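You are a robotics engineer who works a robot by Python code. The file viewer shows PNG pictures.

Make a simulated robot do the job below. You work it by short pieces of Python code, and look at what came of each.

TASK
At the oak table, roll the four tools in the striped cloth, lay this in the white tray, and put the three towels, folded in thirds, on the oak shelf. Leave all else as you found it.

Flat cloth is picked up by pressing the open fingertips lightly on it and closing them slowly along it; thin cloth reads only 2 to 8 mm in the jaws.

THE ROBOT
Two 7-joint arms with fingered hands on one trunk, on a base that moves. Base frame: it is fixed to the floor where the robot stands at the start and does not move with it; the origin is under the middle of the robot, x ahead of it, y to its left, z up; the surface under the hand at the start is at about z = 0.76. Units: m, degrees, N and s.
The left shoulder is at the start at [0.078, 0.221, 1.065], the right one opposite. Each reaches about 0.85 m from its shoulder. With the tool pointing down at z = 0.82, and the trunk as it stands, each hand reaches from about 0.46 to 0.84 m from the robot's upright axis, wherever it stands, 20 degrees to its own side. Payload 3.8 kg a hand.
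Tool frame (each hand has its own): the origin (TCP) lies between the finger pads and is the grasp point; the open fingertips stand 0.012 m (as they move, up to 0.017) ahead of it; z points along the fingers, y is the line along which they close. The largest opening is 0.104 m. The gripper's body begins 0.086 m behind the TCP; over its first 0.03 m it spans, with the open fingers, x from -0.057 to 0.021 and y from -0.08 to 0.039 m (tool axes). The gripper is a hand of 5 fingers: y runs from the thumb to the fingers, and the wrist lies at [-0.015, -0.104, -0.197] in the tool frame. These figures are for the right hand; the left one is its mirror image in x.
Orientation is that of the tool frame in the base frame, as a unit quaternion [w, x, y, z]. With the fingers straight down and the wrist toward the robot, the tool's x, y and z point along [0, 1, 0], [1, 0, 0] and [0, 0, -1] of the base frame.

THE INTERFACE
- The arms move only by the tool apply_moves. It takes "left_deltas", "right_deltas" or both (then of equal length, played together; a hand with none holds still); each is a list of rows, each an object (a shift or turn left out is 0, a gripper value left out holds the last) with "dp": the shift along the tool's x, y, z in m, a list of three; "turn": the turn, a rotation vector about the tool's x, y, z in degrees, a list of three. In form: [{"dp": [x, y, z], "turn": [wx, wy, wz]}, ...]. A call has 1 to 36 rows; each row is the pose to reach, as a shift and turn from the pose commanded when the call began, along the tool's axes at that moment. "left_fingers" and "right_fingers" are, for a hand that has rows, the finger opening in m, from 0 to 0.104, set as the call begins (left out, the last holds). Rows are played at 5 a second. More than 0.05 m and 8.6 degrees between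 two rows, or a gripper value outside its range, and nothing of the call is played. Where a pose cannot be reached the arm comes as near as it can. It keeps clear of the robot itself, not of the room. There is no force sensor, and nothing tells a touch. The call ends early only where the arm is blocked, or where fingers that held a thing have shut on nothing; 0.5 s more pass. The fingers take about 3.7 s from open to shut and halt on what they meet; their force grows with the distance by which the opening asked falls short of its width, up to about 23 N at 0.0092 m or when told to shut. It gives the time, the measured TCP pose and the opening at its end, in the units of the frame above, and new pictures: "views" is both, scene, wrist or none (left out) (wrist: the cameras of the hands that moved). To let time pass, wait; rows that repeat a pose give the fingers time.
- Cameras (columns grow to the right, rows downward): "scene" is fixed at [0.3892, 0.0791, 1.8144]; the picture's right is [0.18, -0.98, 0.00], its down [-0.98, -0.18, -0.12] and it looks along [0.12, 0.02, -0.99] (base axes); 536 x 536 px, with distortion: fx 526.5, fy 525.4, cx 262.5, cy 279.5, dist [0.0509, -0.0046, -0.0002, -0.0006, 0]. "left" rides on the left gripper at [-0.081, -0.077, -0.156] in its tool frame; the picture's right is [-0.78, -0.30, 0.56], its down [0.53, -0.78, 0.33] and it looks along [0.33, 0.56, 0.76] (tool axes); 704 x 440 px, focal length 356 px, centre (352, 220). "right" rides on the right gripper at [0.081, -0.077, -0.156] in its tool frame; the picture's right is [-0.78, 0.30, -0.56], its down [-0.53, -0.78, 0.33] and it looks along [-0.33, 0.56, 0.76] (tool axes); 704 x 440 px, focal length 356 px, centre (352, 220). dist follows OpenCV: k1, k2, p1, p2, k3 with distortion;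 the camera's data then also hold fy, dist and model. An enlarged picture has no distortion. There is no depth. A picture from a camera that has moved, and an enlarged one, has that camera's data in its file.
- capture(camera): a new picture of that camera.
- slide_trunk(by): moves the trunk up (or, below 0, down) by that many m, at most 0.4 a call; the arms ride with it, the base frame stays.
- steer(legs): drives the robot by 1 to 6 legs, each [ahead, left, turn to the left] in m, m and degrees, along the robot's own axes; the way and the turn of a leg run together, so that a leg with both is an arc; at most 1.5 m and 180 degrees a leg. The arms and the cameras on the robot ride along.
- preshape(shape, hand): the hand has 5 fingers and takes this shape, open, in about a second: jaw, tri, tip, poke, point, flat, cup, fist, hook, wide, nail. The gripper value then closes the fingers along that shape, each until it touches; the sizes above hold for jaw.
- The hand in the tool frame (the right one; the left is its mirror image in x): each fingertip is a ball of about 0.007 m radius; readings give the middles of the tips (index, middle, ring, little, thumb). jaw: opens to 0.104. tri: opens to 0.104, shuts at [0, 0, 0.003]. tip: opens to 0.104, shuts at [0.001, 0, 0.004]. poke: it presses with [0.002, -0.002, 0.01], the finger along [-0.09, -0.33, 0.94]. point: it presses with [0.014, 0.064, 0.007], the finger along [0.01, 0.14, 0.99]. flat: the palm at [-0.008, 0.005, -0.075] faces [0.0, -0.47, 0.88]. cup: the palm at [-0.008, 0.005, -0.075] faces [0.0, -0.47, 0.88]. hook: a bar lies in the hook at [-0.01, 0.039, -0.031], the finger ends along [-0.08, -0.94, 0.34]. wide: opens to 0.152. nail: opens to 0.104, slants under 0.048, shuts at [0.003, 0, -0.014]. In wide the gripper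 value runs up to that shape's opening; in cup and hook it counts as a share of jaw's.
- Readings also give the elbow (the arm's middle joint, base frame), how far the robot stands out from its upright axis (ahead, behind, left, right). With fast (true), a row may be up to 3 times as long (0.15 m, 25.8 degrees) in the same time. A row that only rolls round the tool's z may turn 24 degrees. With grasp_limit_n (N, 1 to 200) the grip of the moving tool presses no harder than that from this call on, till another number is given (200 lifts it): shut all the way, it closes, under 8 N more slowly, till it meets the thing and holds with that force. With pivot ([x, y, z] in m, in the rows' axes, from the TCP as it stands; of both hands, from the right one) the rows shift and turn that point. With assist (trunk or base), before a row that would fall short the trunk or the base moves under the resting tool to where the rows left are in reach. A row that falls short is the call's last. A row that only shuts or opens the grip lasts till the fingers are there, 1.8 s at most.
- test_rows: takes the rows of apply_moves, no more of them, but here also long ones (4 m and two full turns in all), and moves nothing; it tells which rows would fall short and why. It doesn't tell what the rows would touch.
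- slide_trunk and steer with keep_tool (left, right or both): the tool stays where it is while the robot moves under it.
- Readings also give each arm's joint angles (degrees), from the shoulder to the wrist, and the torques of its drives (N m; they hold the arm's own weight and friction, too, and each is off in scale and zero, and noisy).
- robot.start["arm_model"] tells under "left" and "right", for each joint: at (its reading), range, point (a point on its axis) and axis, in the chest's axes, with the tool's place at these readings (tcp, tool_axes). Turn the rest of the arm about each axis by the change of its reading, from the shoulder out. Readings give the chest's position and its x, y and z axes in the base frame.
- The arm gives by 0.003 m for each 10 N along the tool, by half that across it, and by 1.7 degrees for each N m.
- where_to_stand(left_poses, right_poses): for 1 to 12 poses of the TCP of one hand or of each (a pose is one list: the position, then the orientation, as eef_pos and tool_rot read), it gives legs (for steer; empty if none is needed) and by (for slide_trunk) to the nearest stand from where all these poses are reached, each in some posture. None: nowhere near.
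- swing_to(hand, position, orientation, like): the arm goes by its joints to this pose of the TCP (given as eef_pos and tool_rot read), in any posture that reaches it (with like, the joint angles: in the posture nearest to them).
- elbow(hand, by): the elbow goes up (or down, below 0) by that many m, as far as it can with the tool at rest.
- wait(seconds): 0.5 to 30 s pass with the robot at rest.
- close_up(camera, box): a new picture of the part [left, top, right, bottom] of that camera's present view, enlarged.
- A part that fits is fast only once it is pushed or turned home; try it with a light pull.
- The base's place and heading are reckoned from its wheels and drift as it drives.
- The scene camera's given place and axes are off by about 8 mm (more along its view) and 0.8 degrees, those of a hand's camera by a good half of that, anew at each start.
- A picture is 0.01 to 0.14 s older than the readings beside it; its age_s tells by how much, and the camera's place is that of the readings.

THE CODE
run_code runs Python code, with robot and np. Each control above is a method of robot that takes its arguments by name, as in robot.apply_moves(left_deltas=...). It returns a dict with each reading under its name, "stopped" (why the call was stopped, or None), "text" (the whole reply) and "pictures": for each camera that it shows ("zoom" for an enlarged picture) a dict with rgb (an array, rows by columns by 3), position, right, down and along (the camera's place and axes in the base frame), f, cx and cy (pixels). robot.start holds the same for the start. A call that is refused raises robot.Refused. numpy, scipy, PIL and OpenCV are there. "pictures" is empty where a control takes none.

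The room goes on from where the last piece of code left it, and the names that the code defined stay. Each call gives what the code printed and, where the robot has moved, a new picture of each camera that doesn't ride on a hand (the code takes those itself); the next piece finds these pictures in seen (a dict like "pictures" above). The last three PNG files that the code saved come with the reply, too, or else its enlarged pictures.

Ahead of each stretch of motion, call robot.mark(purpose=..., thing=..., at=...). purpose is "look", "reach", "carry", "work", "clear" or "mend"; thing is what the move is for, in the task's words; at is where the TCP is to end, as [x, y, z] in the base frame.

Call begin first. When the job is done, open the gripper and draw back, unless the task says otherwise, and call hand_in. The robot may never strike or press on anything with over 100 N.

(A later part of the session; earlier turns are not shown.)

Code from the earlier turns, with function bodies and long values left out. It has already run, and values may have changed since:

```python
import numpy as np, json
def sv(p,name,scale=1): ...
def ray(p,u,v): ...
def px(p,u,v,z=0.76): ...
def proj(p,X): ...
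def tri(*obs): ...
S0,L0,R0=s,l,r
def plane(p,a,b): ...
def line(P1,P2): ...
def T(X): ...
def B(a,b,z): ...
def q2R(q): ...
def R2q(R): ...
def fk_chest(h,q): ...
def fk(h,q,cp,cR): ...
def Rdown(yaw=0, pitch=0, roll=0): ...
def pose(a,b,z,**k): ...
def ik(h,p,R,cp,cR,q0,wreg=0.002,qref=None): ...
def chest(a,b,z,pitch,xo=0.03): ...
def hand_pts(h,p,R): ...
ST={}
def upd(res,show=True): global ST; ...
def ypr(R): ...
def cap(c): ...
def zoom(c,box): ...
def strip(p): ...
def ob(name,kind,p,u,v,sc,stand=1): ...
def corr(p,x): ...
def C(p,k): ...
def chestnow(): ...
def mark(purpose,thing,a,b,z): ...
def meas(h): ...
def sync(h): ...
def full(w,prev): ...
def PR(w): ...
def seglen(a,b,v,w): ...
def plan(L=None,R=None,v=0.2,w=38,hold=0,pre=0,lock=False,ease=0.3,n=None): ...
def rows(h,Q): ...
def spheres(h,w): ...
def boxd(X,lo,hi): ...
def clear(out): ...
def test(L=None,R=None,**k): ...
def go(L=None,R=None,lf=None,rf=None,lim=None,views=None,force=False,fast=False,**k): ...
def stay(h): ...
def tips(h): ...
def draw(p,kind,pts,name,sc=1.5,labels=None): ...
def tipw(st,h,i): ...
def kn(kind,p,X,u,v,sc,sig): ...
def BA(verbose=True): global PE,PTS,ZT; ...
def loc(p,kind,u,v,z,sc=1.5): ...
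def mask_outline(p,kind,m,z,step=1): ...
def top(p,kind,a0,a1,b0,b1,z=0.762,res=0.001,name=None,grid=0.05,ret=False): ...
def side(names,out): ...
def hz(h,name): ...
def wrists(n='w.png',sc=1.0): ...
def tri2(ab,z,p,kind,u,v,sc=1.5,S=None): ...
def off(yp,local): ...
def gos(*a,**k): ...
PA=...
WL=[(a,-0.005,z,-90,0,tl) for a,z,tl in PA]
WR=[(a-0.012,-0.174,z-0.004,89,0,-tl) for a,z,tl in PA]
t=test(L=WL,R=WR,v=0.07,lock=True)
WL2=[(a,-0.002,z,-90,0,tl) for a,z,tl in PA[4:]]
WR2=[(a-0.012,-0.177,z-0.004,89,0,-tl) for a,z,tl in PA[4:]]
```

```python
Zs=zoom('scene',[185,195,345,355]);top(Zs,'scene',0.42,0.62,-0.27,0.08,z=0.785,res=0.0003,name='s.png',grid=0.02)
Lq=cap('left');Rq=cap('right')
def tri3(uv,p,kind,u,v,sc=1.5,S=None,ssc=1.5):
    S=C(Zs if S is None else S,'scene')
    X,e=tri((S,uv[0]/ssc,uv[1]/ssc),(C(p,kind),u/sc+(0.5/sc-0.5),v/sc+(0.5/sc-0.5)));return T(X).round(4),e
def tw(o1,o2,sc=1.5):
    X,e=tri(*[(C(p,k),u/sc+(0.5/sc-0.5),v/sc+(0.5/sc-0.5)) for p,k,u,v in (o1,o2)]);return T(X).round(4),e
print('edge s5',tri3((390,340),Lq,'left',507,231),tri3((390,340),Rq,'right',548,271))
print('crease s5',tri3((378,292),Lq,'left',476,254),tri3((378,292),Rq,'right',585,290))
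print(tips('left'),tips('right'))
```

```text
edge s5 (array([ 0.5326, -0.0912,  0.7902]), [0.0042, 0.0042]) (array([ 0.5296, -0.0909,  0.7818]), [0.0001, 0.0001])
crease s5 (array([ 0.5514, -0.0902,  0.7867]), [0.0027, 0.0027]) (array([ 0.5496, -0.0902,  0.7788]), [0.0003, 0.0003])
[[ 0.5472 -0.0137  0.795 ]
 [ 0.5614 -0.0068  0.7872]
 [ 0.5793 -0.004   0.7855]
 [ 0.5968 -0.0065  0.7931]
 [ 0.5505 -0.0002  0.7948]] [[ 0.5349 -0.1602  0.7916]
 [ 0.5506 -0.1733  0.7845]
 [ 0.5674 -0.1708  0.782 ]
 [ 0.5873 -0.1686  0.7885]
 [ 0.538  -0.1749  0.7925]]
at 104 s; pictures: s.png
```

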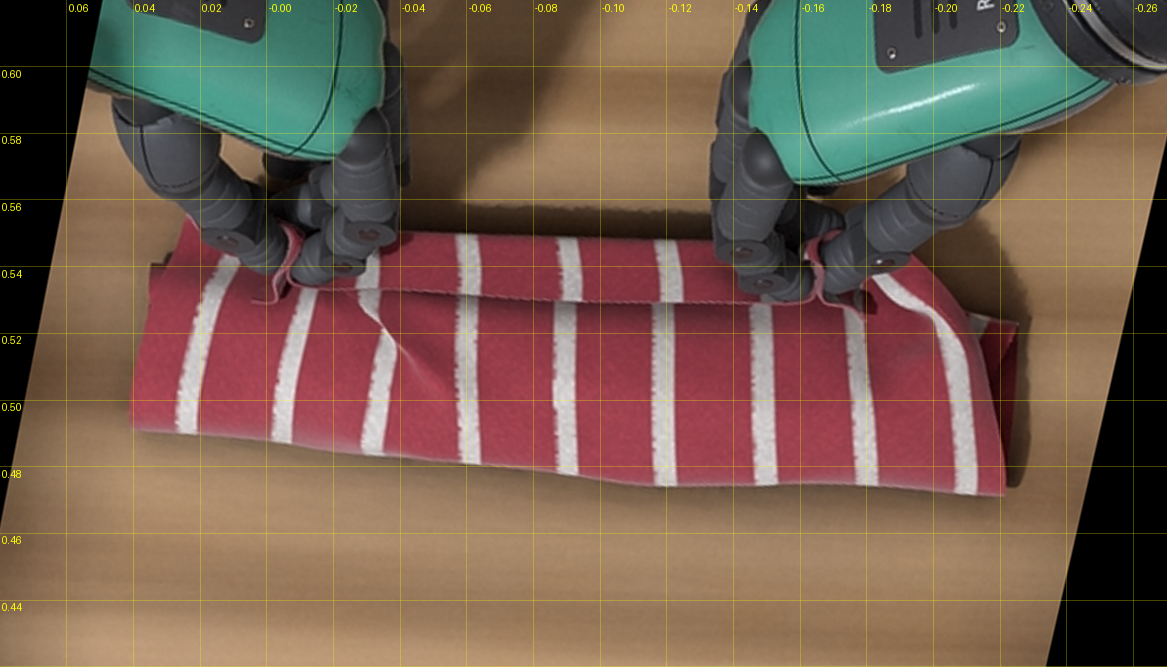

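```python
yL=(-90,2.5,20);yR=(88,2.5,-20)
iL=off(yL,[-0.006,0.0345,0.004]);iR=off(yR,[0.006,0.035,0.004])
OL=np.array([0.006,0.003,0.003]);OR=np.array([-0.003,-0.007,-0.001])
P=[(0.536,0.792),(0.5405,0.784),(0.547,0.773),(0.554,0.7695),(0.588,0.7695)]
WL=[tuple(np.array([a+0.002,-0.046,z])+OL-iL)+yL for a,z in P]
WR=[tuple(np.array([a-0.001,-0.135,z])+OR-iR)+yR for a,z in P]
print(np.array(WL)[[0,-1]],np.array(WR)[[0,-1]])
mark('work','striped cloth (stroke the end smooth)',*WL[-1][:3])
gos(L=[(0.553,-0.002,0.797,-90,0,-20)],R=[(0.541,-0.177,0.793,89,0,20)],lf=0.056,rf=0.056,n=3,force=True)
gos(L=WL[:1],R=WR[:1],force=True)
gos(L=WL[1:],R=WR[1:],v=0.04,lock=True,force=True)
sv(cap('left'),'l.png',1.5);sv(cap('right'),'r.png',1.5);Zs=zoom('scene',[185,195,345,355]);top(Zs,'scene',0.42,0.62,-0.27,0.08,z=0.775,res=0.0003,name='s.png',grid=0.02)
```

```text
[[  0.5488  -0.0084   0.7994 -90.       2.5     20.    ]
 [  0.6008  -0.0084   0.7769 -90.       2.5     20.    ]] [[  0.5356  -0.1773   0.7954  88.       2.5    -20.    ]
 [  0.5876  -0.1773   0.7729  88.       2.5    -20.    ]]
  l t=105.4 rows 3 [ 0.5535 -0.0006  0.796 ] [-90.   -0.2 -19.9] err [ 0.5  1.4 -1. ] gap 0.054 elb [0.34 0.25 1.03]
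  r t=105.4 rows 3 [ 0.5417 -0.1773  0.7917] [89.1  0.3 19.6] err [ 0.7 -0.3 -1.3] gap 0.0548 elb [ 0.3  -0.35  1.01]
  l t=107.4 rows 7 [ 0.5492 -0.0073  0.798 ] [-90.1   2.4  19.7] err [ 0.4  1.  -1.4] gap 0.054 elb [0.3  0.37 1.03]
  r t=107.4 rows 7 [ 0.5356 -0.1764  0.7946] [ 88.    2.6 -20. ] err [ 0.1  0.8 -0.8] gap 0.0548 elb [ 0.2  -0.46  1.01]
  l t=109.9 rows 10 [ 0.6006 -0.0076  0.777 ] [-90.1   2.   19.7] err [-0.2  0.8  0.1] gap 0.0556 elb [0.32 0.33 1.01]
  r t=109.9 rows 10 [ 0.5875 -0.1772  0.7716] [ 88.    2.6 -19.8] err [-0.1  0.1 -1.3] gap 0.0548 elb [ 0.23 -0.43  0.99]
at 110 s; pictures: scene, l.png, r.png, s.png
```

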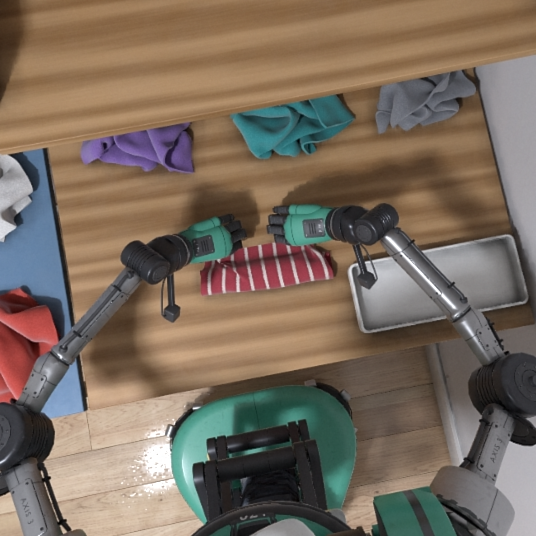

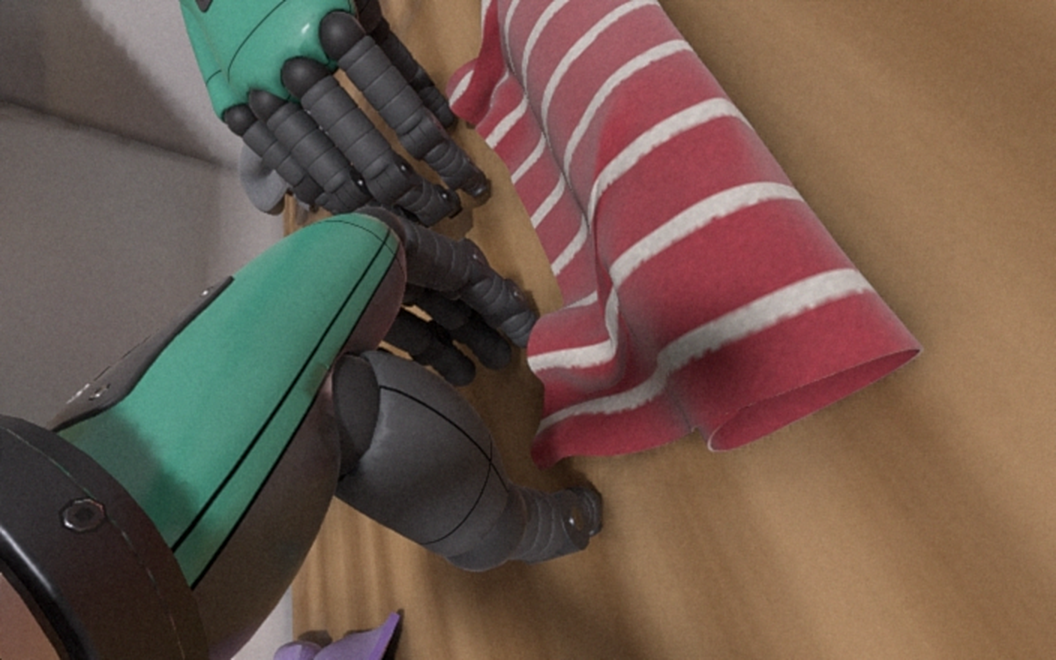

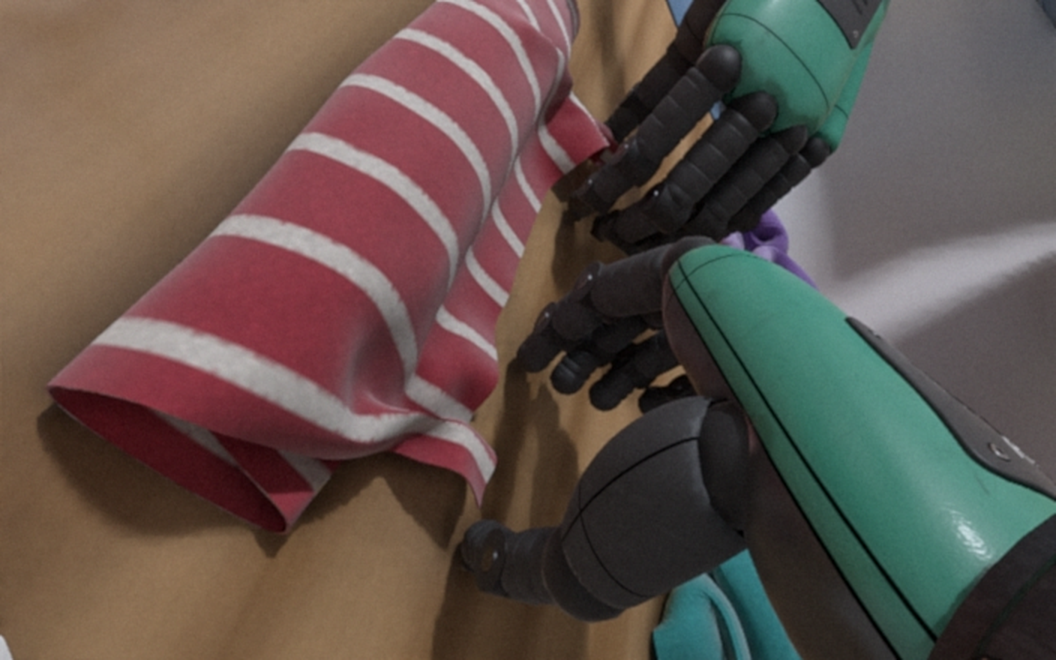

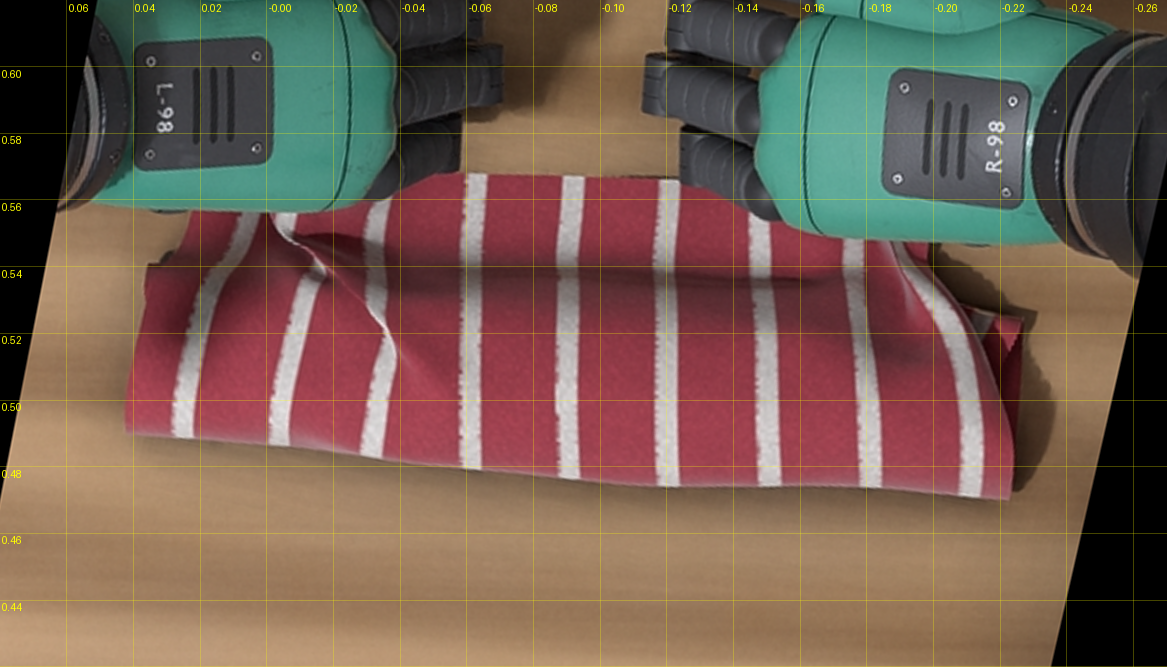

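```python
WL=[(0.603,0.0,0.805,-85,2,20),(0.62,0.09,0.86,-55,3,12),(0.63,0.17,0.88,-25,5,5)]
WR=[(0.589,-0.182,0.80,84,2,-18),(0.555,-0.165,0.835,48,1,-8),(0.506,-0.091,0.822,2,0,0)]
mark('reach','rolled cloth',0.506,-0.091,0.773)
print(clear(plan(L=WL,R=WR,v=0.15,lock=True)))
gos(L=WL,R=WR,rf=0.08,v=0.15,lock=True,force=True)
R16=cap('right');sv(R16,'r.png',1.5);L16=cap('left');sv(L16,'l.png',1.5)
top(R16,'right',0.42,0.62,-0.2,0.08,z=0.771,res=0.0003,name='s.png',grid=0.02)
```

```text
{'shelf': 0.092, 'wall': 0.212, 'hands': 0.016}
  l t=113.0 rows 14 [0.6304 0.1711 0.8793] [-24.9   4.8   4.9] err [ 0.4  1.1 -0.7] gap 0.0568 elb [0.27 0.43 1.07]
  r t=113.0 rows 14 [ 0.5065 -0.0906  0.8214] [1.8 0.3 0.2] err [ 0.5  0.4 -0.6] gap 0.0792 elb [ 0.25 -0.4   0.98]
at 113 s; pictures: scene, r.png, l.png, s.png
```

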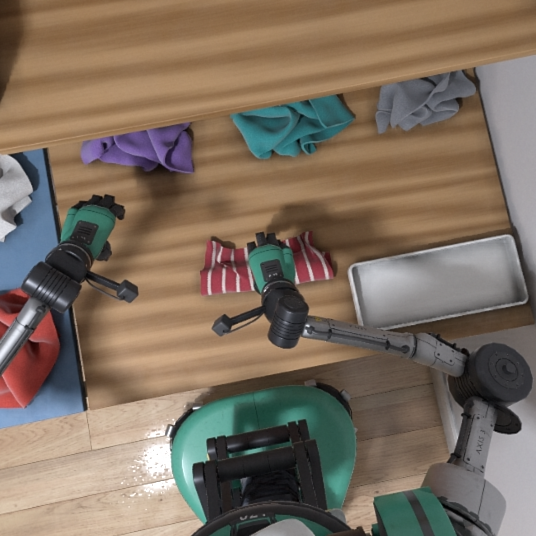

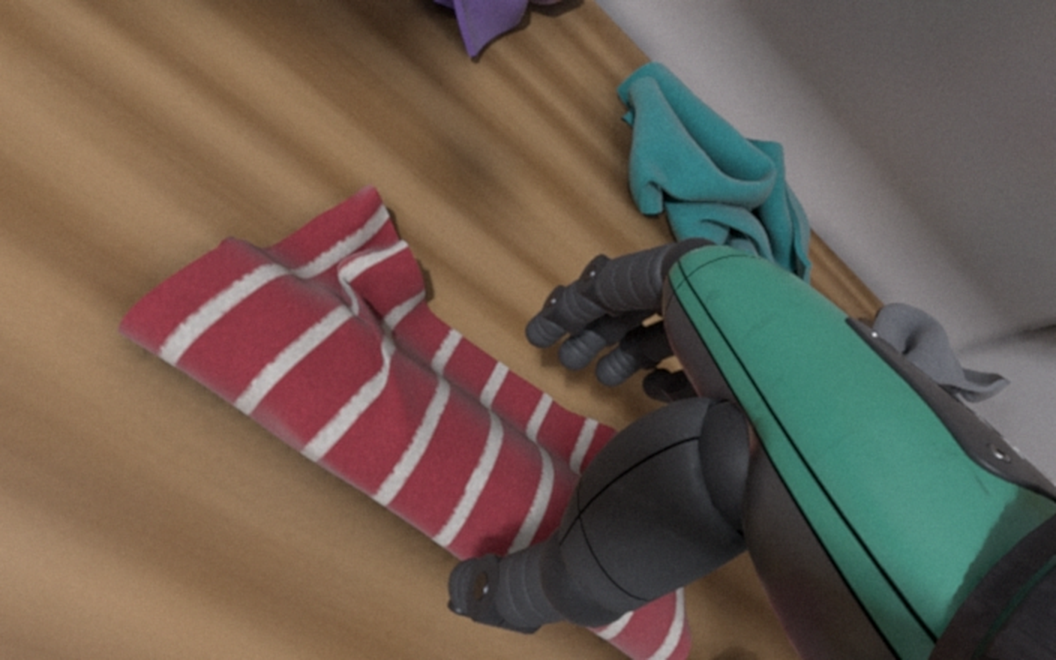

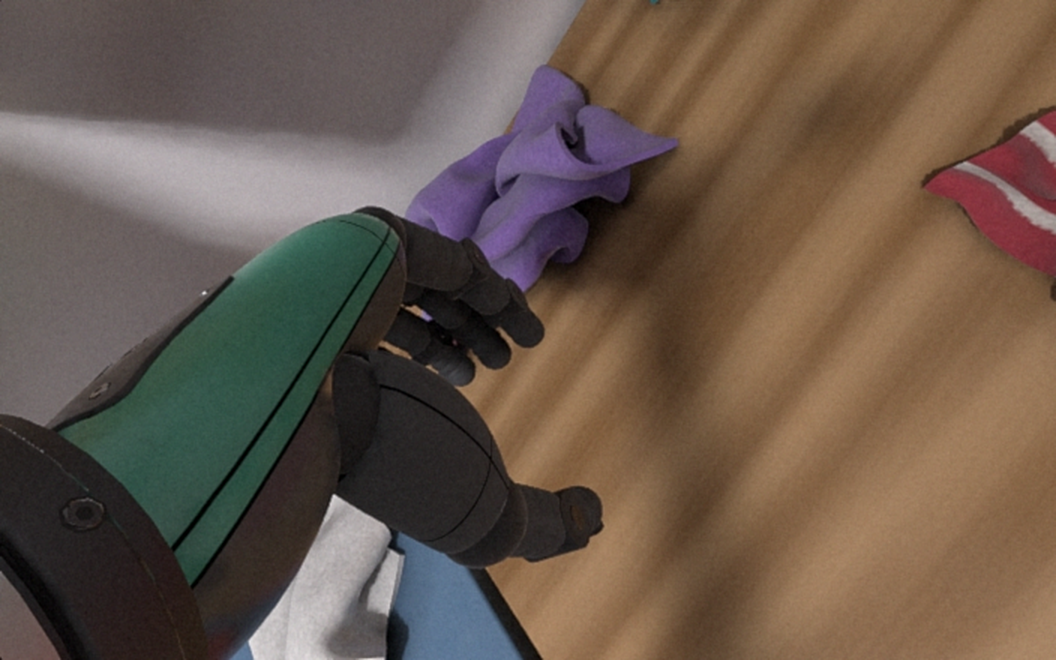

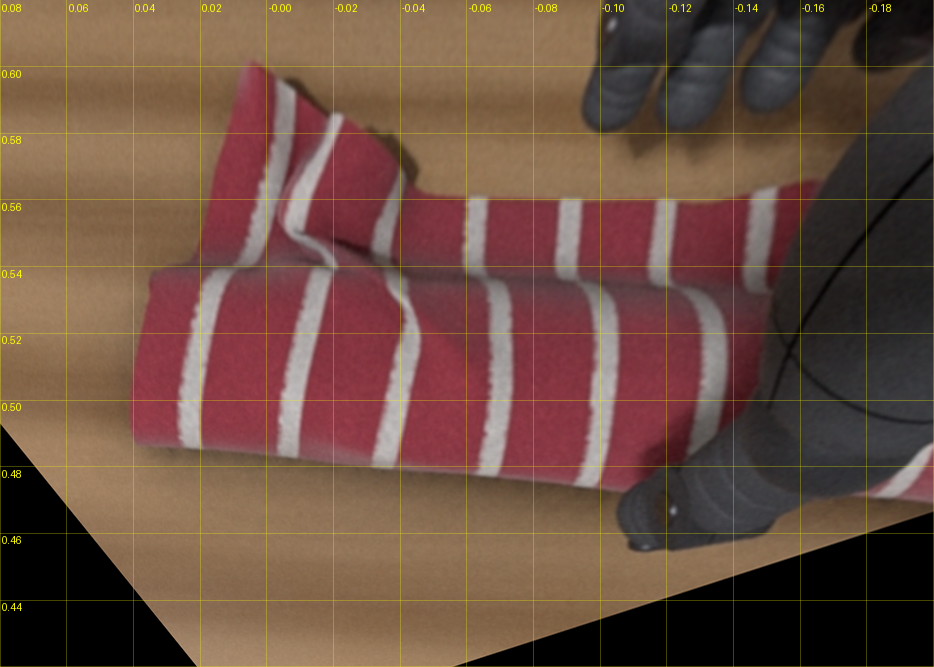

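```python
gos(R=[(0.5055,-0.091,0.7728,1,0,0)],v=0.08)
gos(R=stay('right'),rf=0.0,lim=7,n=1,hold=3)
print(ST['right_fingertips'])
R17=cap('right');sv(R17,'r.png',1.5);sv(zoom('scene',[185,195,345,355]),'s.png',1.5)
```

```text
r t=114.6 rows 5 [ 0.5065 -0.0906  0.7717] [0.8 0.  0.2] err [ 1.   0.4 -1.1] gap 0.0792 elb [ 0.24 -0.4   0.96]
  r t=118.4 rows 4 [ 0.5065 -0.0906  0.7738] [1.  0.  0.2] err [1.  0.4 1. ] gap 0.0436 elb [ 0.24 -0.4   0.96]
[[0.0064, 0.0192, 0.0031], [-0.0112, 0.0161, 0.0044], [-0.028, 0.012, 0.0021], [-0.0431, 0.039, -0.0111], [0.0015, -0.0473, 0.0026]]
at 119 s; pictures: scene, r.png, s.png
```

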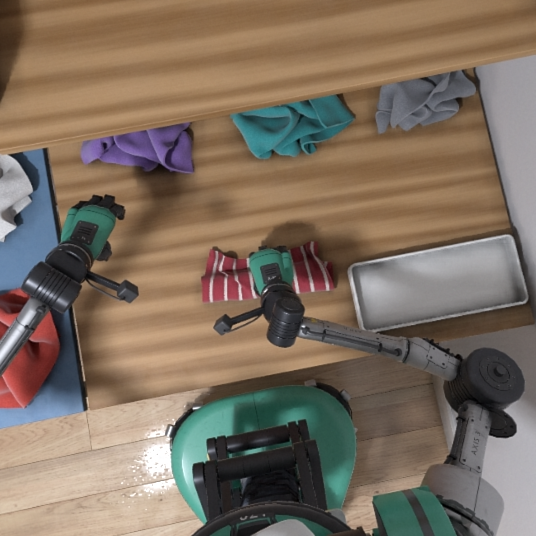

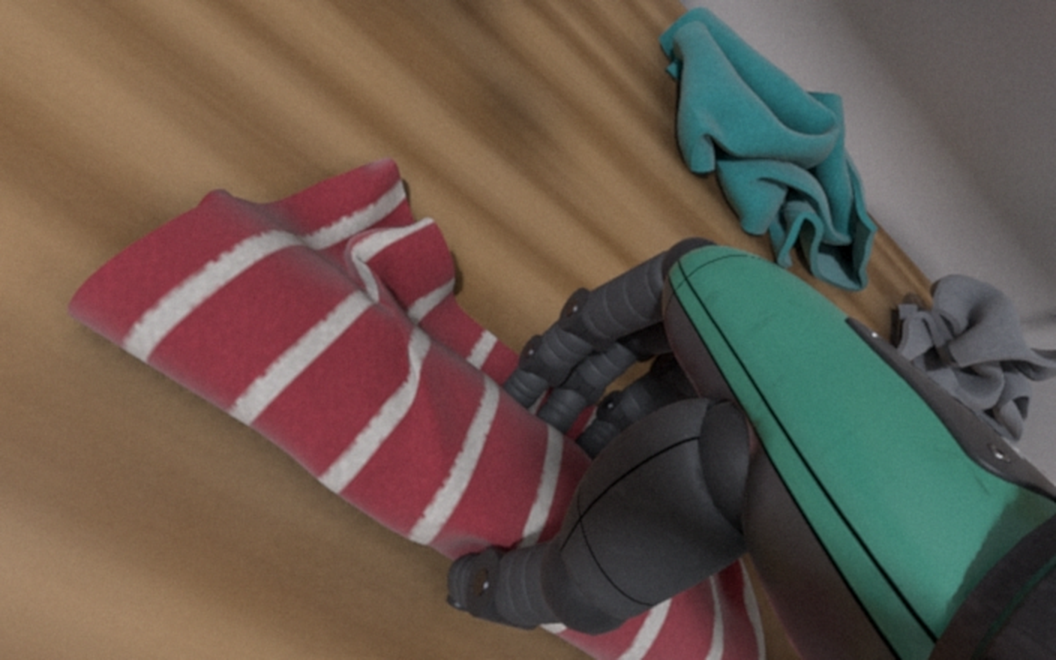

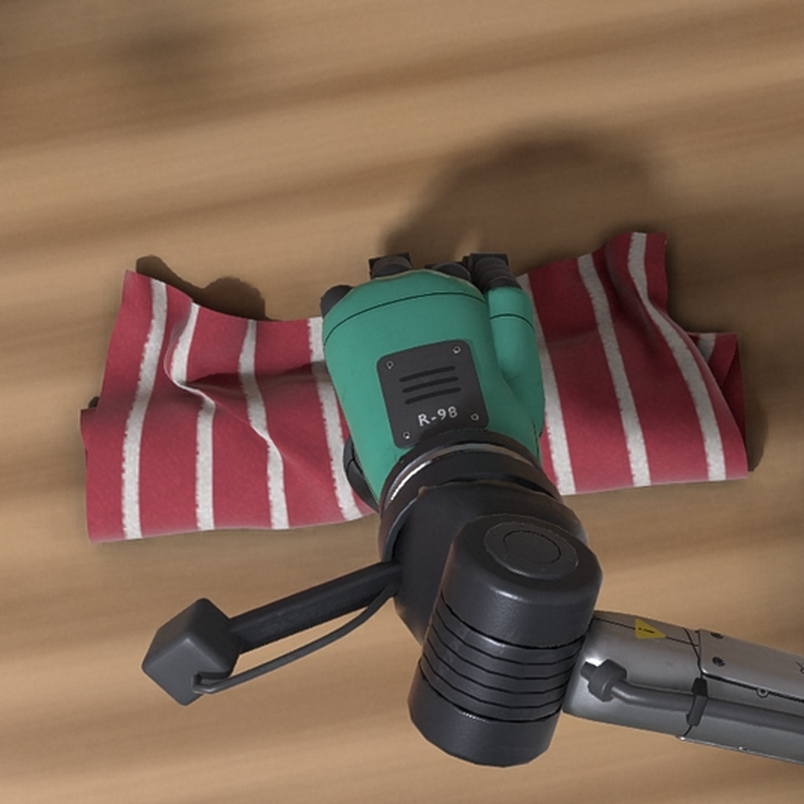

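```python
mark('carry','rolled cloth',0.43,-0.415,0.78)
gos(R=[(0.5055,-0.093,0.80,1,0,0)],v=0.04)
print(ST['right_fingertips'])
R18=cap('right');sv(R18,'r.png',1.5);sv(zoom('scene',[185,195,345,355]),'s.png',1.5)
```

```text
r t=120.8 rows 5 [ 0.5055 -0.0932  0.7994] [1.  0.  0.2] err [ 0.  -0.2 -0.6] gap 0.0108 elb [ 0.25 -0.4   0.97]
[[0.0064, 0.0036, 0.004], [-0.011, 0.0025, 0.0024], [-0.0279, 0.0, 0.0005], [-0.0415, 0.0324, -0.0126], [-0.0004, -0.0213, 0.003]]
at 122 s; pictures: scene, r.png, s.png
```

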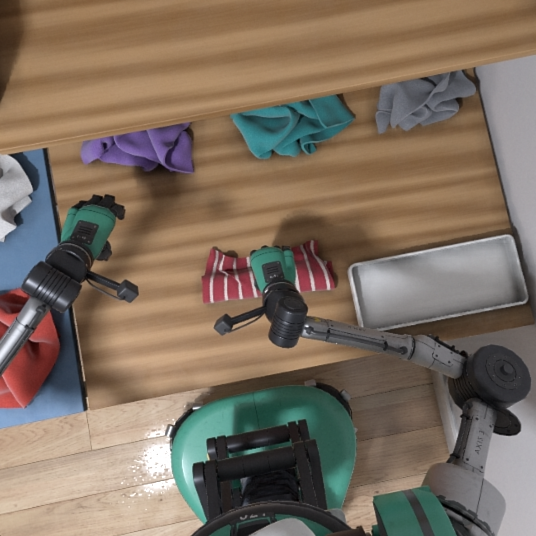

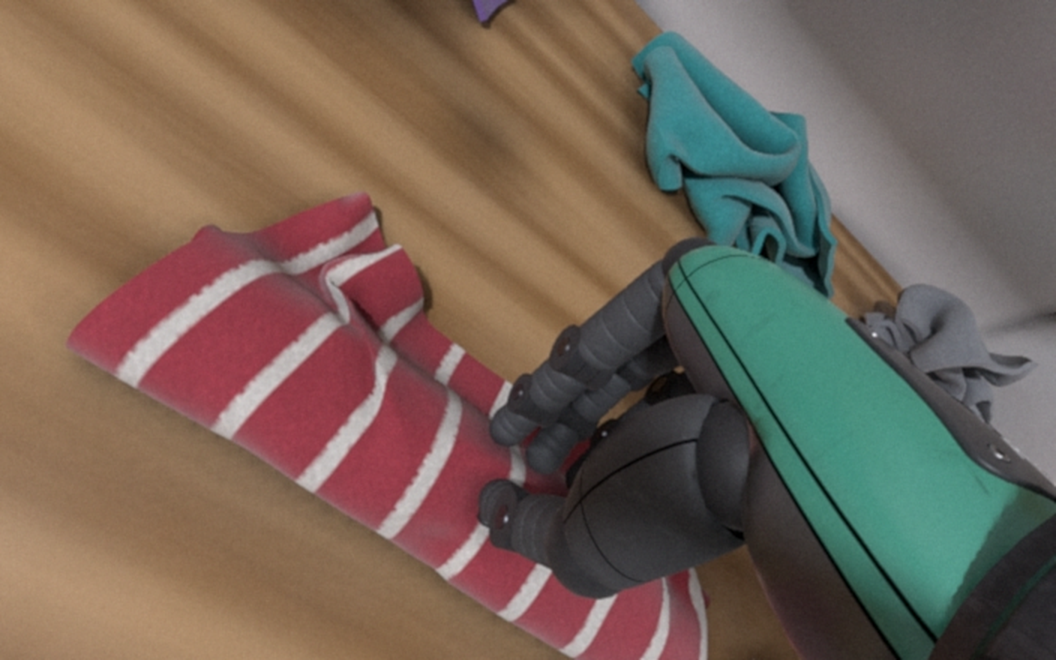

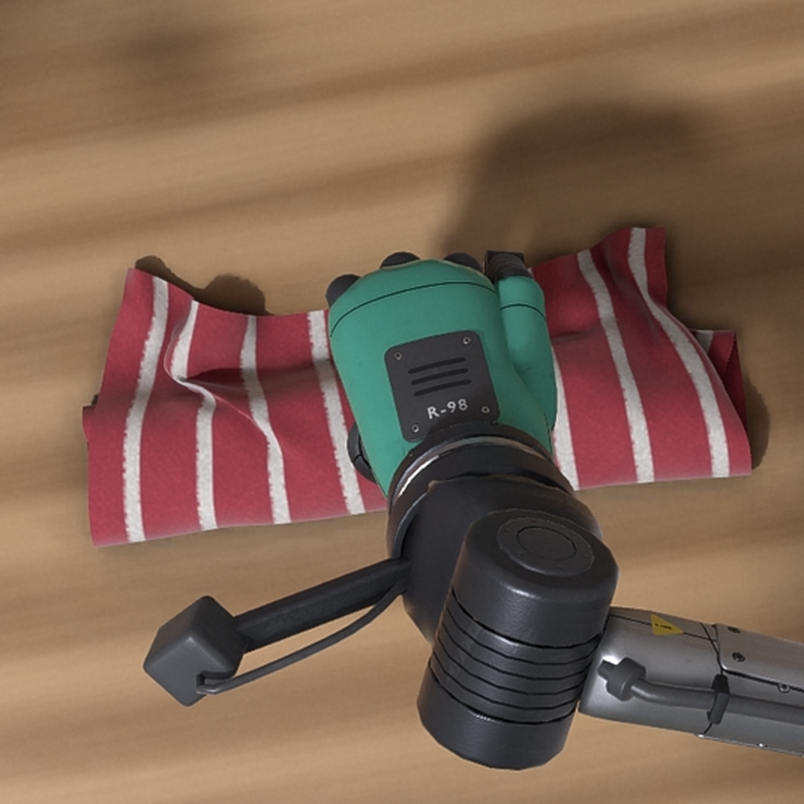

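```python
top(R18,'right',0.42,0.62,-0.2,0.08,z=0.771,res=0.0003,name='t.png',grid=0.02)
Zs=zoom('scene',[185,195,345,355]);top(Zs,'scene',0.42,0.62,-0.27,0.08,z=0.772,res=0.0003,name='s.png',grid=0.02)
Lq=cap('left')
zt_=zoom('scene',[335,205,535,355]);top(zt_,'scene',0.3,0.55,-0.62,-0.22,z=0.79,res=0.0004,name='t2.png',grid=0.02)
# tray rim height from the earlier right-hand picture
for z in (0.78,0.79,0.80):
    print(z,loc(R0,'right',375,493,z),loc(R0,'right',470,497,z),loc(R0,'right',352,560,z))
```

```text
0.78 [ 0.4907 -0.2587  0.78  ] [ 0.4915 -0.3319  0.78  ] [ 0.4487 -0.2479  0.78  ]
0.79 [ 0.4896 -0.2554  0.79  ] [ 0.4903 -0.3267  0.79  ] [ 0.4486 -0.2449  0.79  ]
0.8 [ 0.4884 -0.2521  0.8   ] [ 0.4892 -0.3214  0.8   ] [ 0.4486 -0.2419  0.8   ]
at 122 s; pictures: t.png, s.png, t2.png
```

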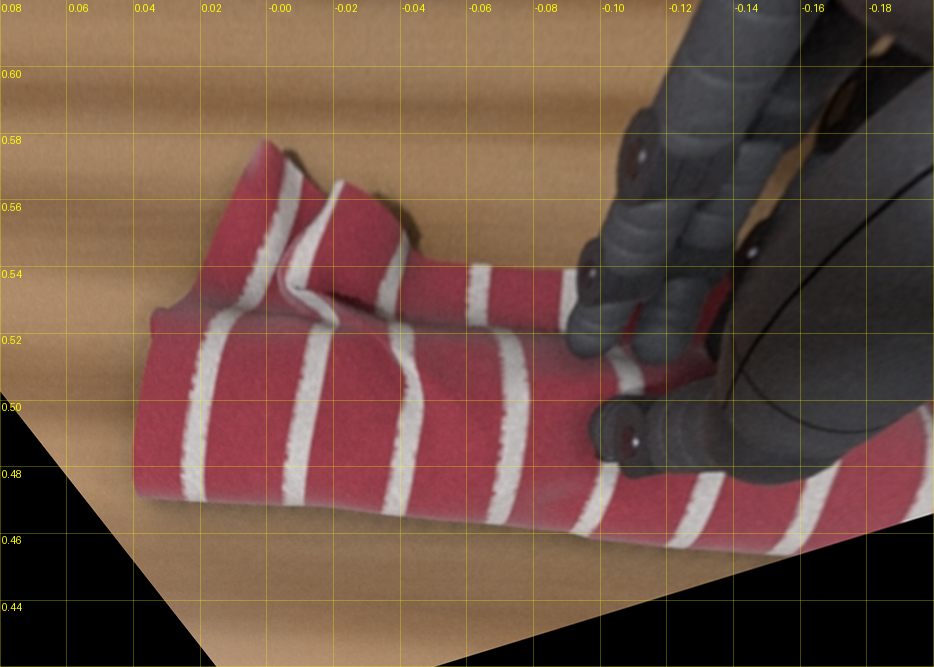

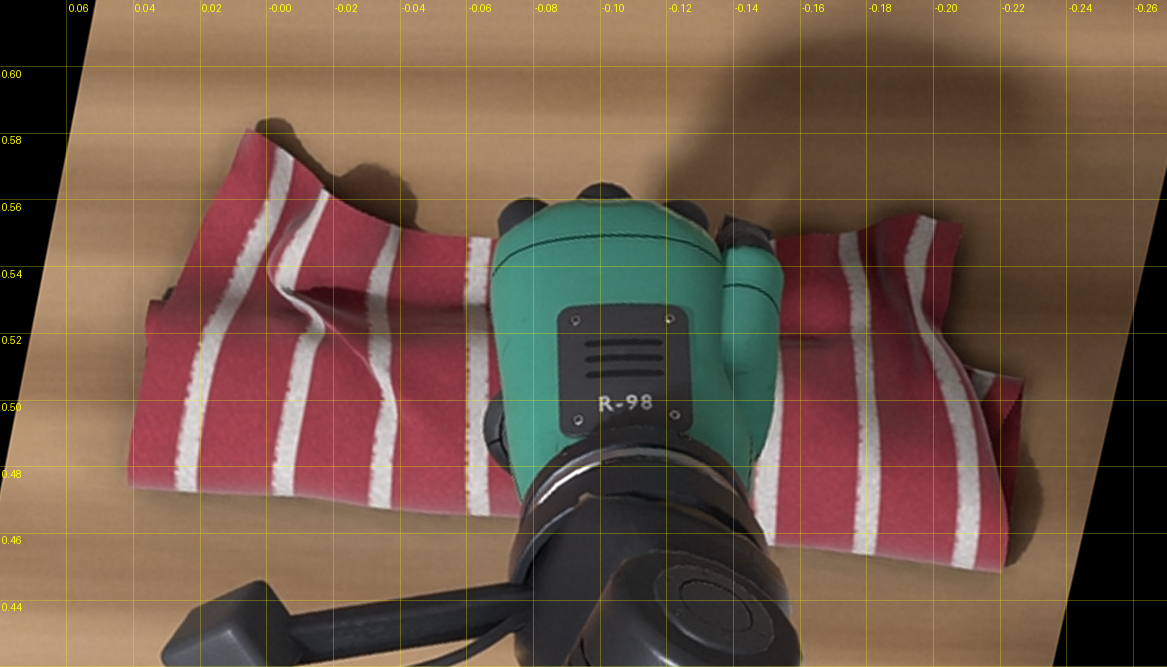

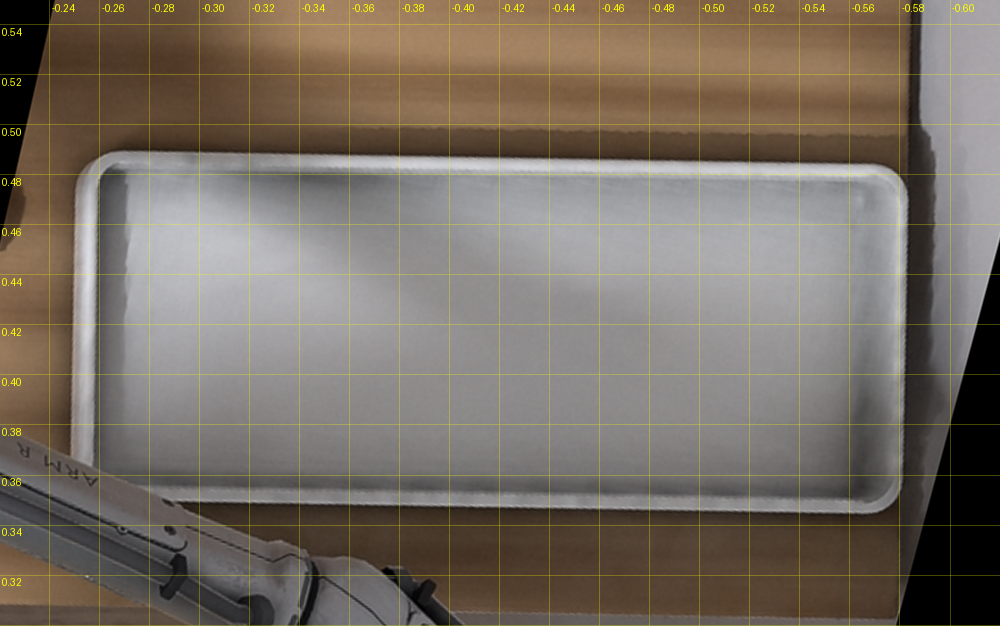

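```python
mark('mend','rolled cloth (grip it anew)',0.491,-0.092,0.7695)
gos(R=[(0.503,-0.093,0.806,1,0,0),(0.491,-0.092,0.806,-1,0,0)],rf=0.078,lim=20,n=9)
gos(R=[(0.4905,-0.092,0.7702,-1,0,0)],v=0.08)
print(ST['right_fingertips'])
gos(R=stay('right'),rf=0.0,lim=20,n=1,hold=2)
print(ST['right_fingertips'])
R19=cap('right');sv(R19,'r.png',1.5);sv(zoom('scene',[185,195,345,355]),'s.png',1.5)
```

```text
r t=123.9 rows 9 [ 0.4921 -0.0922  0.8046] [-0.9  0.1  0.2] err [ 1.1 -0.2 -1.4] gap 0.0796 elb [ 0.25 -0.4   0.97]
  r t=125.0 rows 4 [ 0.4916 -0.0918  0.7695] [-0.9  0.1  0.2] err [ 1.1  0.2 -0.7] gap 0.0796 elb [ 0.24 -0.4   0.96]
[[0.0058, 0.0461, 0.0036], [-0.0109, 0.046, 0.0046], [-0.0284, 0.046, 0.0013], [-0.0419, 0.0469, -0.015], [0.0, -0.0471, 0.0026]]
  r t=128.4 rows 3 [ 0.4911 -0.0922  0.7706] [-0.9 -0.1  0.1] err [ 0.6 -0.2  0.4] gap 0.0432 elb [ 0.24 -0.4   0.96]
[[0.0052, 0.0202, 0.0057], [-0.011, 0.0183, 0.0042], [-0.0275, 0.0161, 0.0012], [-0.0417, 0.0142, -0.0124], [0.0026, -0.0462, 0.004]]
at 128 s; pictures: scene, r.png, s.png
```

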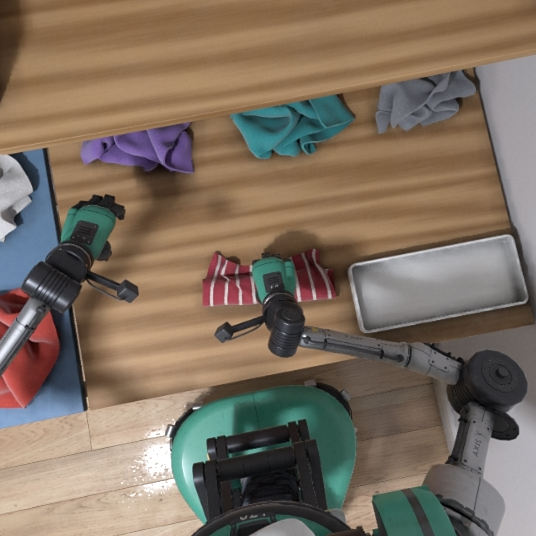

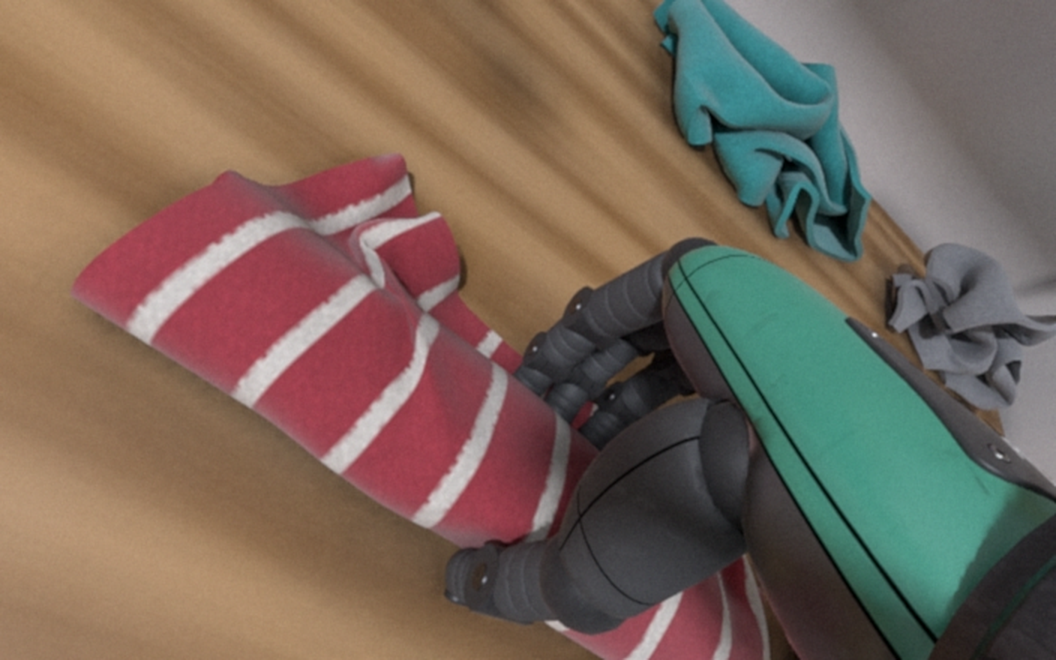

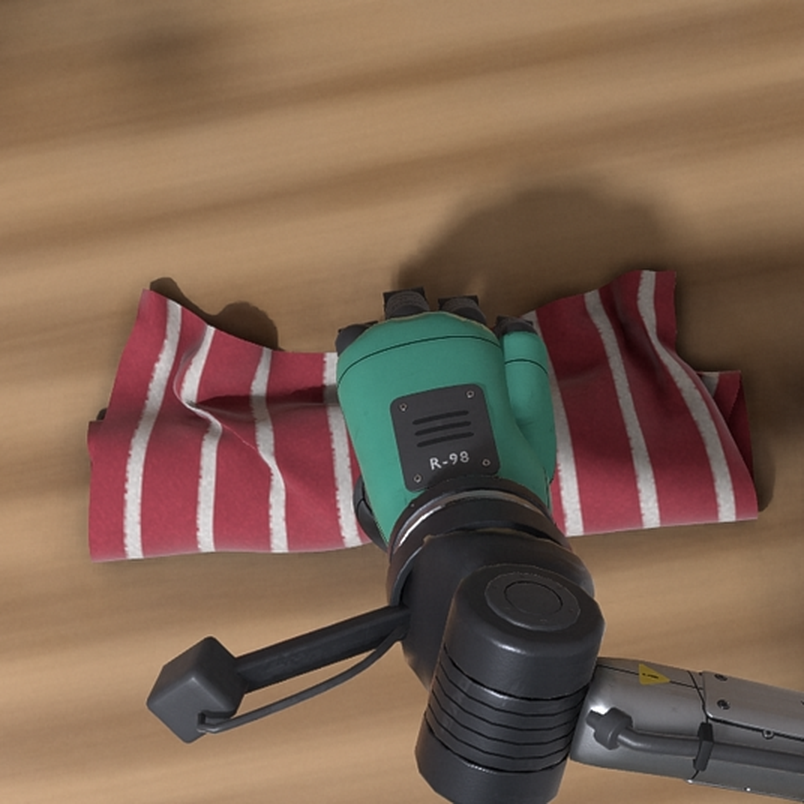

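```python
mark('carry','rolled cloth',0.43,-0.415,0.78)
gos(R=[(0.4905,-0.092,0.785,-1,0,0)],v=0.03)
print(ST['right_fingertips'])
R19=cap('right');sv(R19,'r.png',1.5);sv(zoom('scene',[185,195,345,355]),'s.png',1.5)
```

```text
r t=129.7 rows 4 [ 0.4913 -0.0919  0.7848] [-0.9  0.2  0.1] err [ 0.8  0.1 -0.2] gap 0.0136 elb [ 0.24 -0.4   0.96]
[[0.0058, 0.0036, 0.0025], [-0.0112, 0.0048, 0.0037], [-0.027, 0.0106, -0.0012], [-0.0434, 0.0059, -0.0117], [0.0007, -0.0244, 0.0028]]
at 130 s; pictures: scene, r.png, s.png
```

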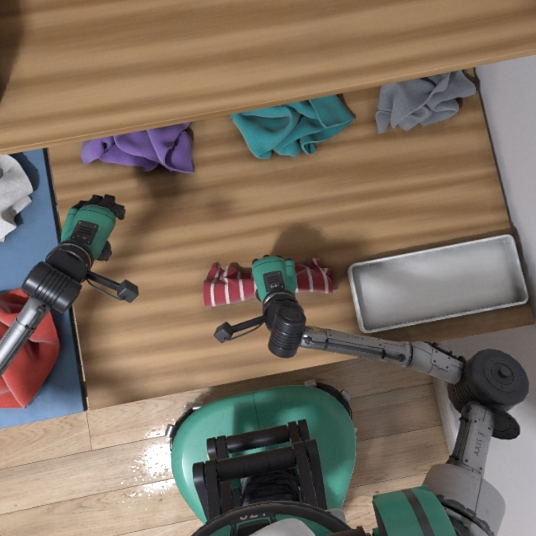

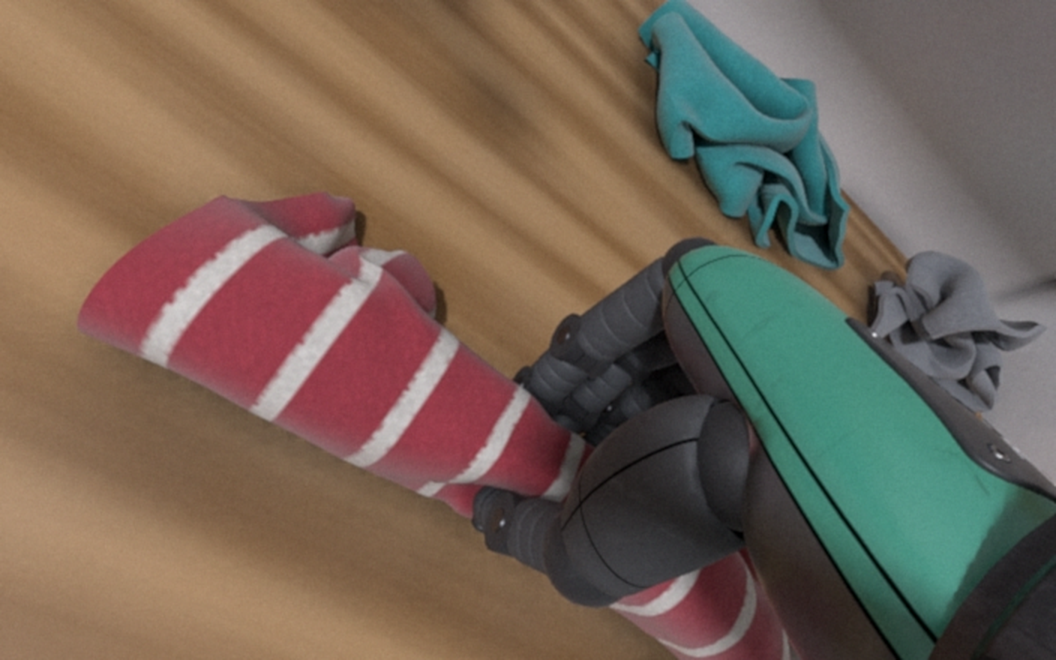

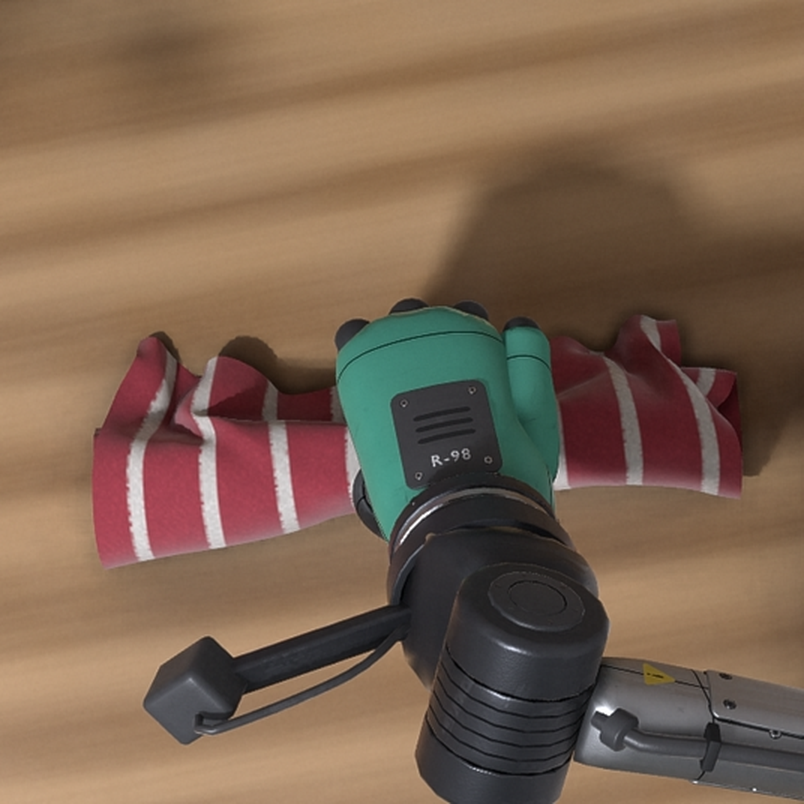

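```python
gos(R=[(0.4905,-0.094,0.825,-1,0,0)],v=0.05)
print(ST['right_fingertips'])
R20=cap('right');sv(R20,'r.png',1.5);sv(zoom('scene',[185,195,345,355]),'s.png',1.5);sv(cap('left'),'l.png',1.5)
```

```text
r t=135.0 rows 6 [ 0.4906 -0.0937  0.8242] [-0.9 -0.1  0.1] err [ 0.1  0.3 -0.8] gap 0.0024 elb [ 0.25 -0.4   0.98]
[[0.0065, 0.0018, 0.0041], [-0.011, 0.0014, 0.005], [-0.0265, 0.0054, -0.0017], [-0.0429, 0.0022, -0.0119], [0.0007, -0.0244, 0.0028]]
at 136 s; pictures: scene, r.png, s.png, l.png
```

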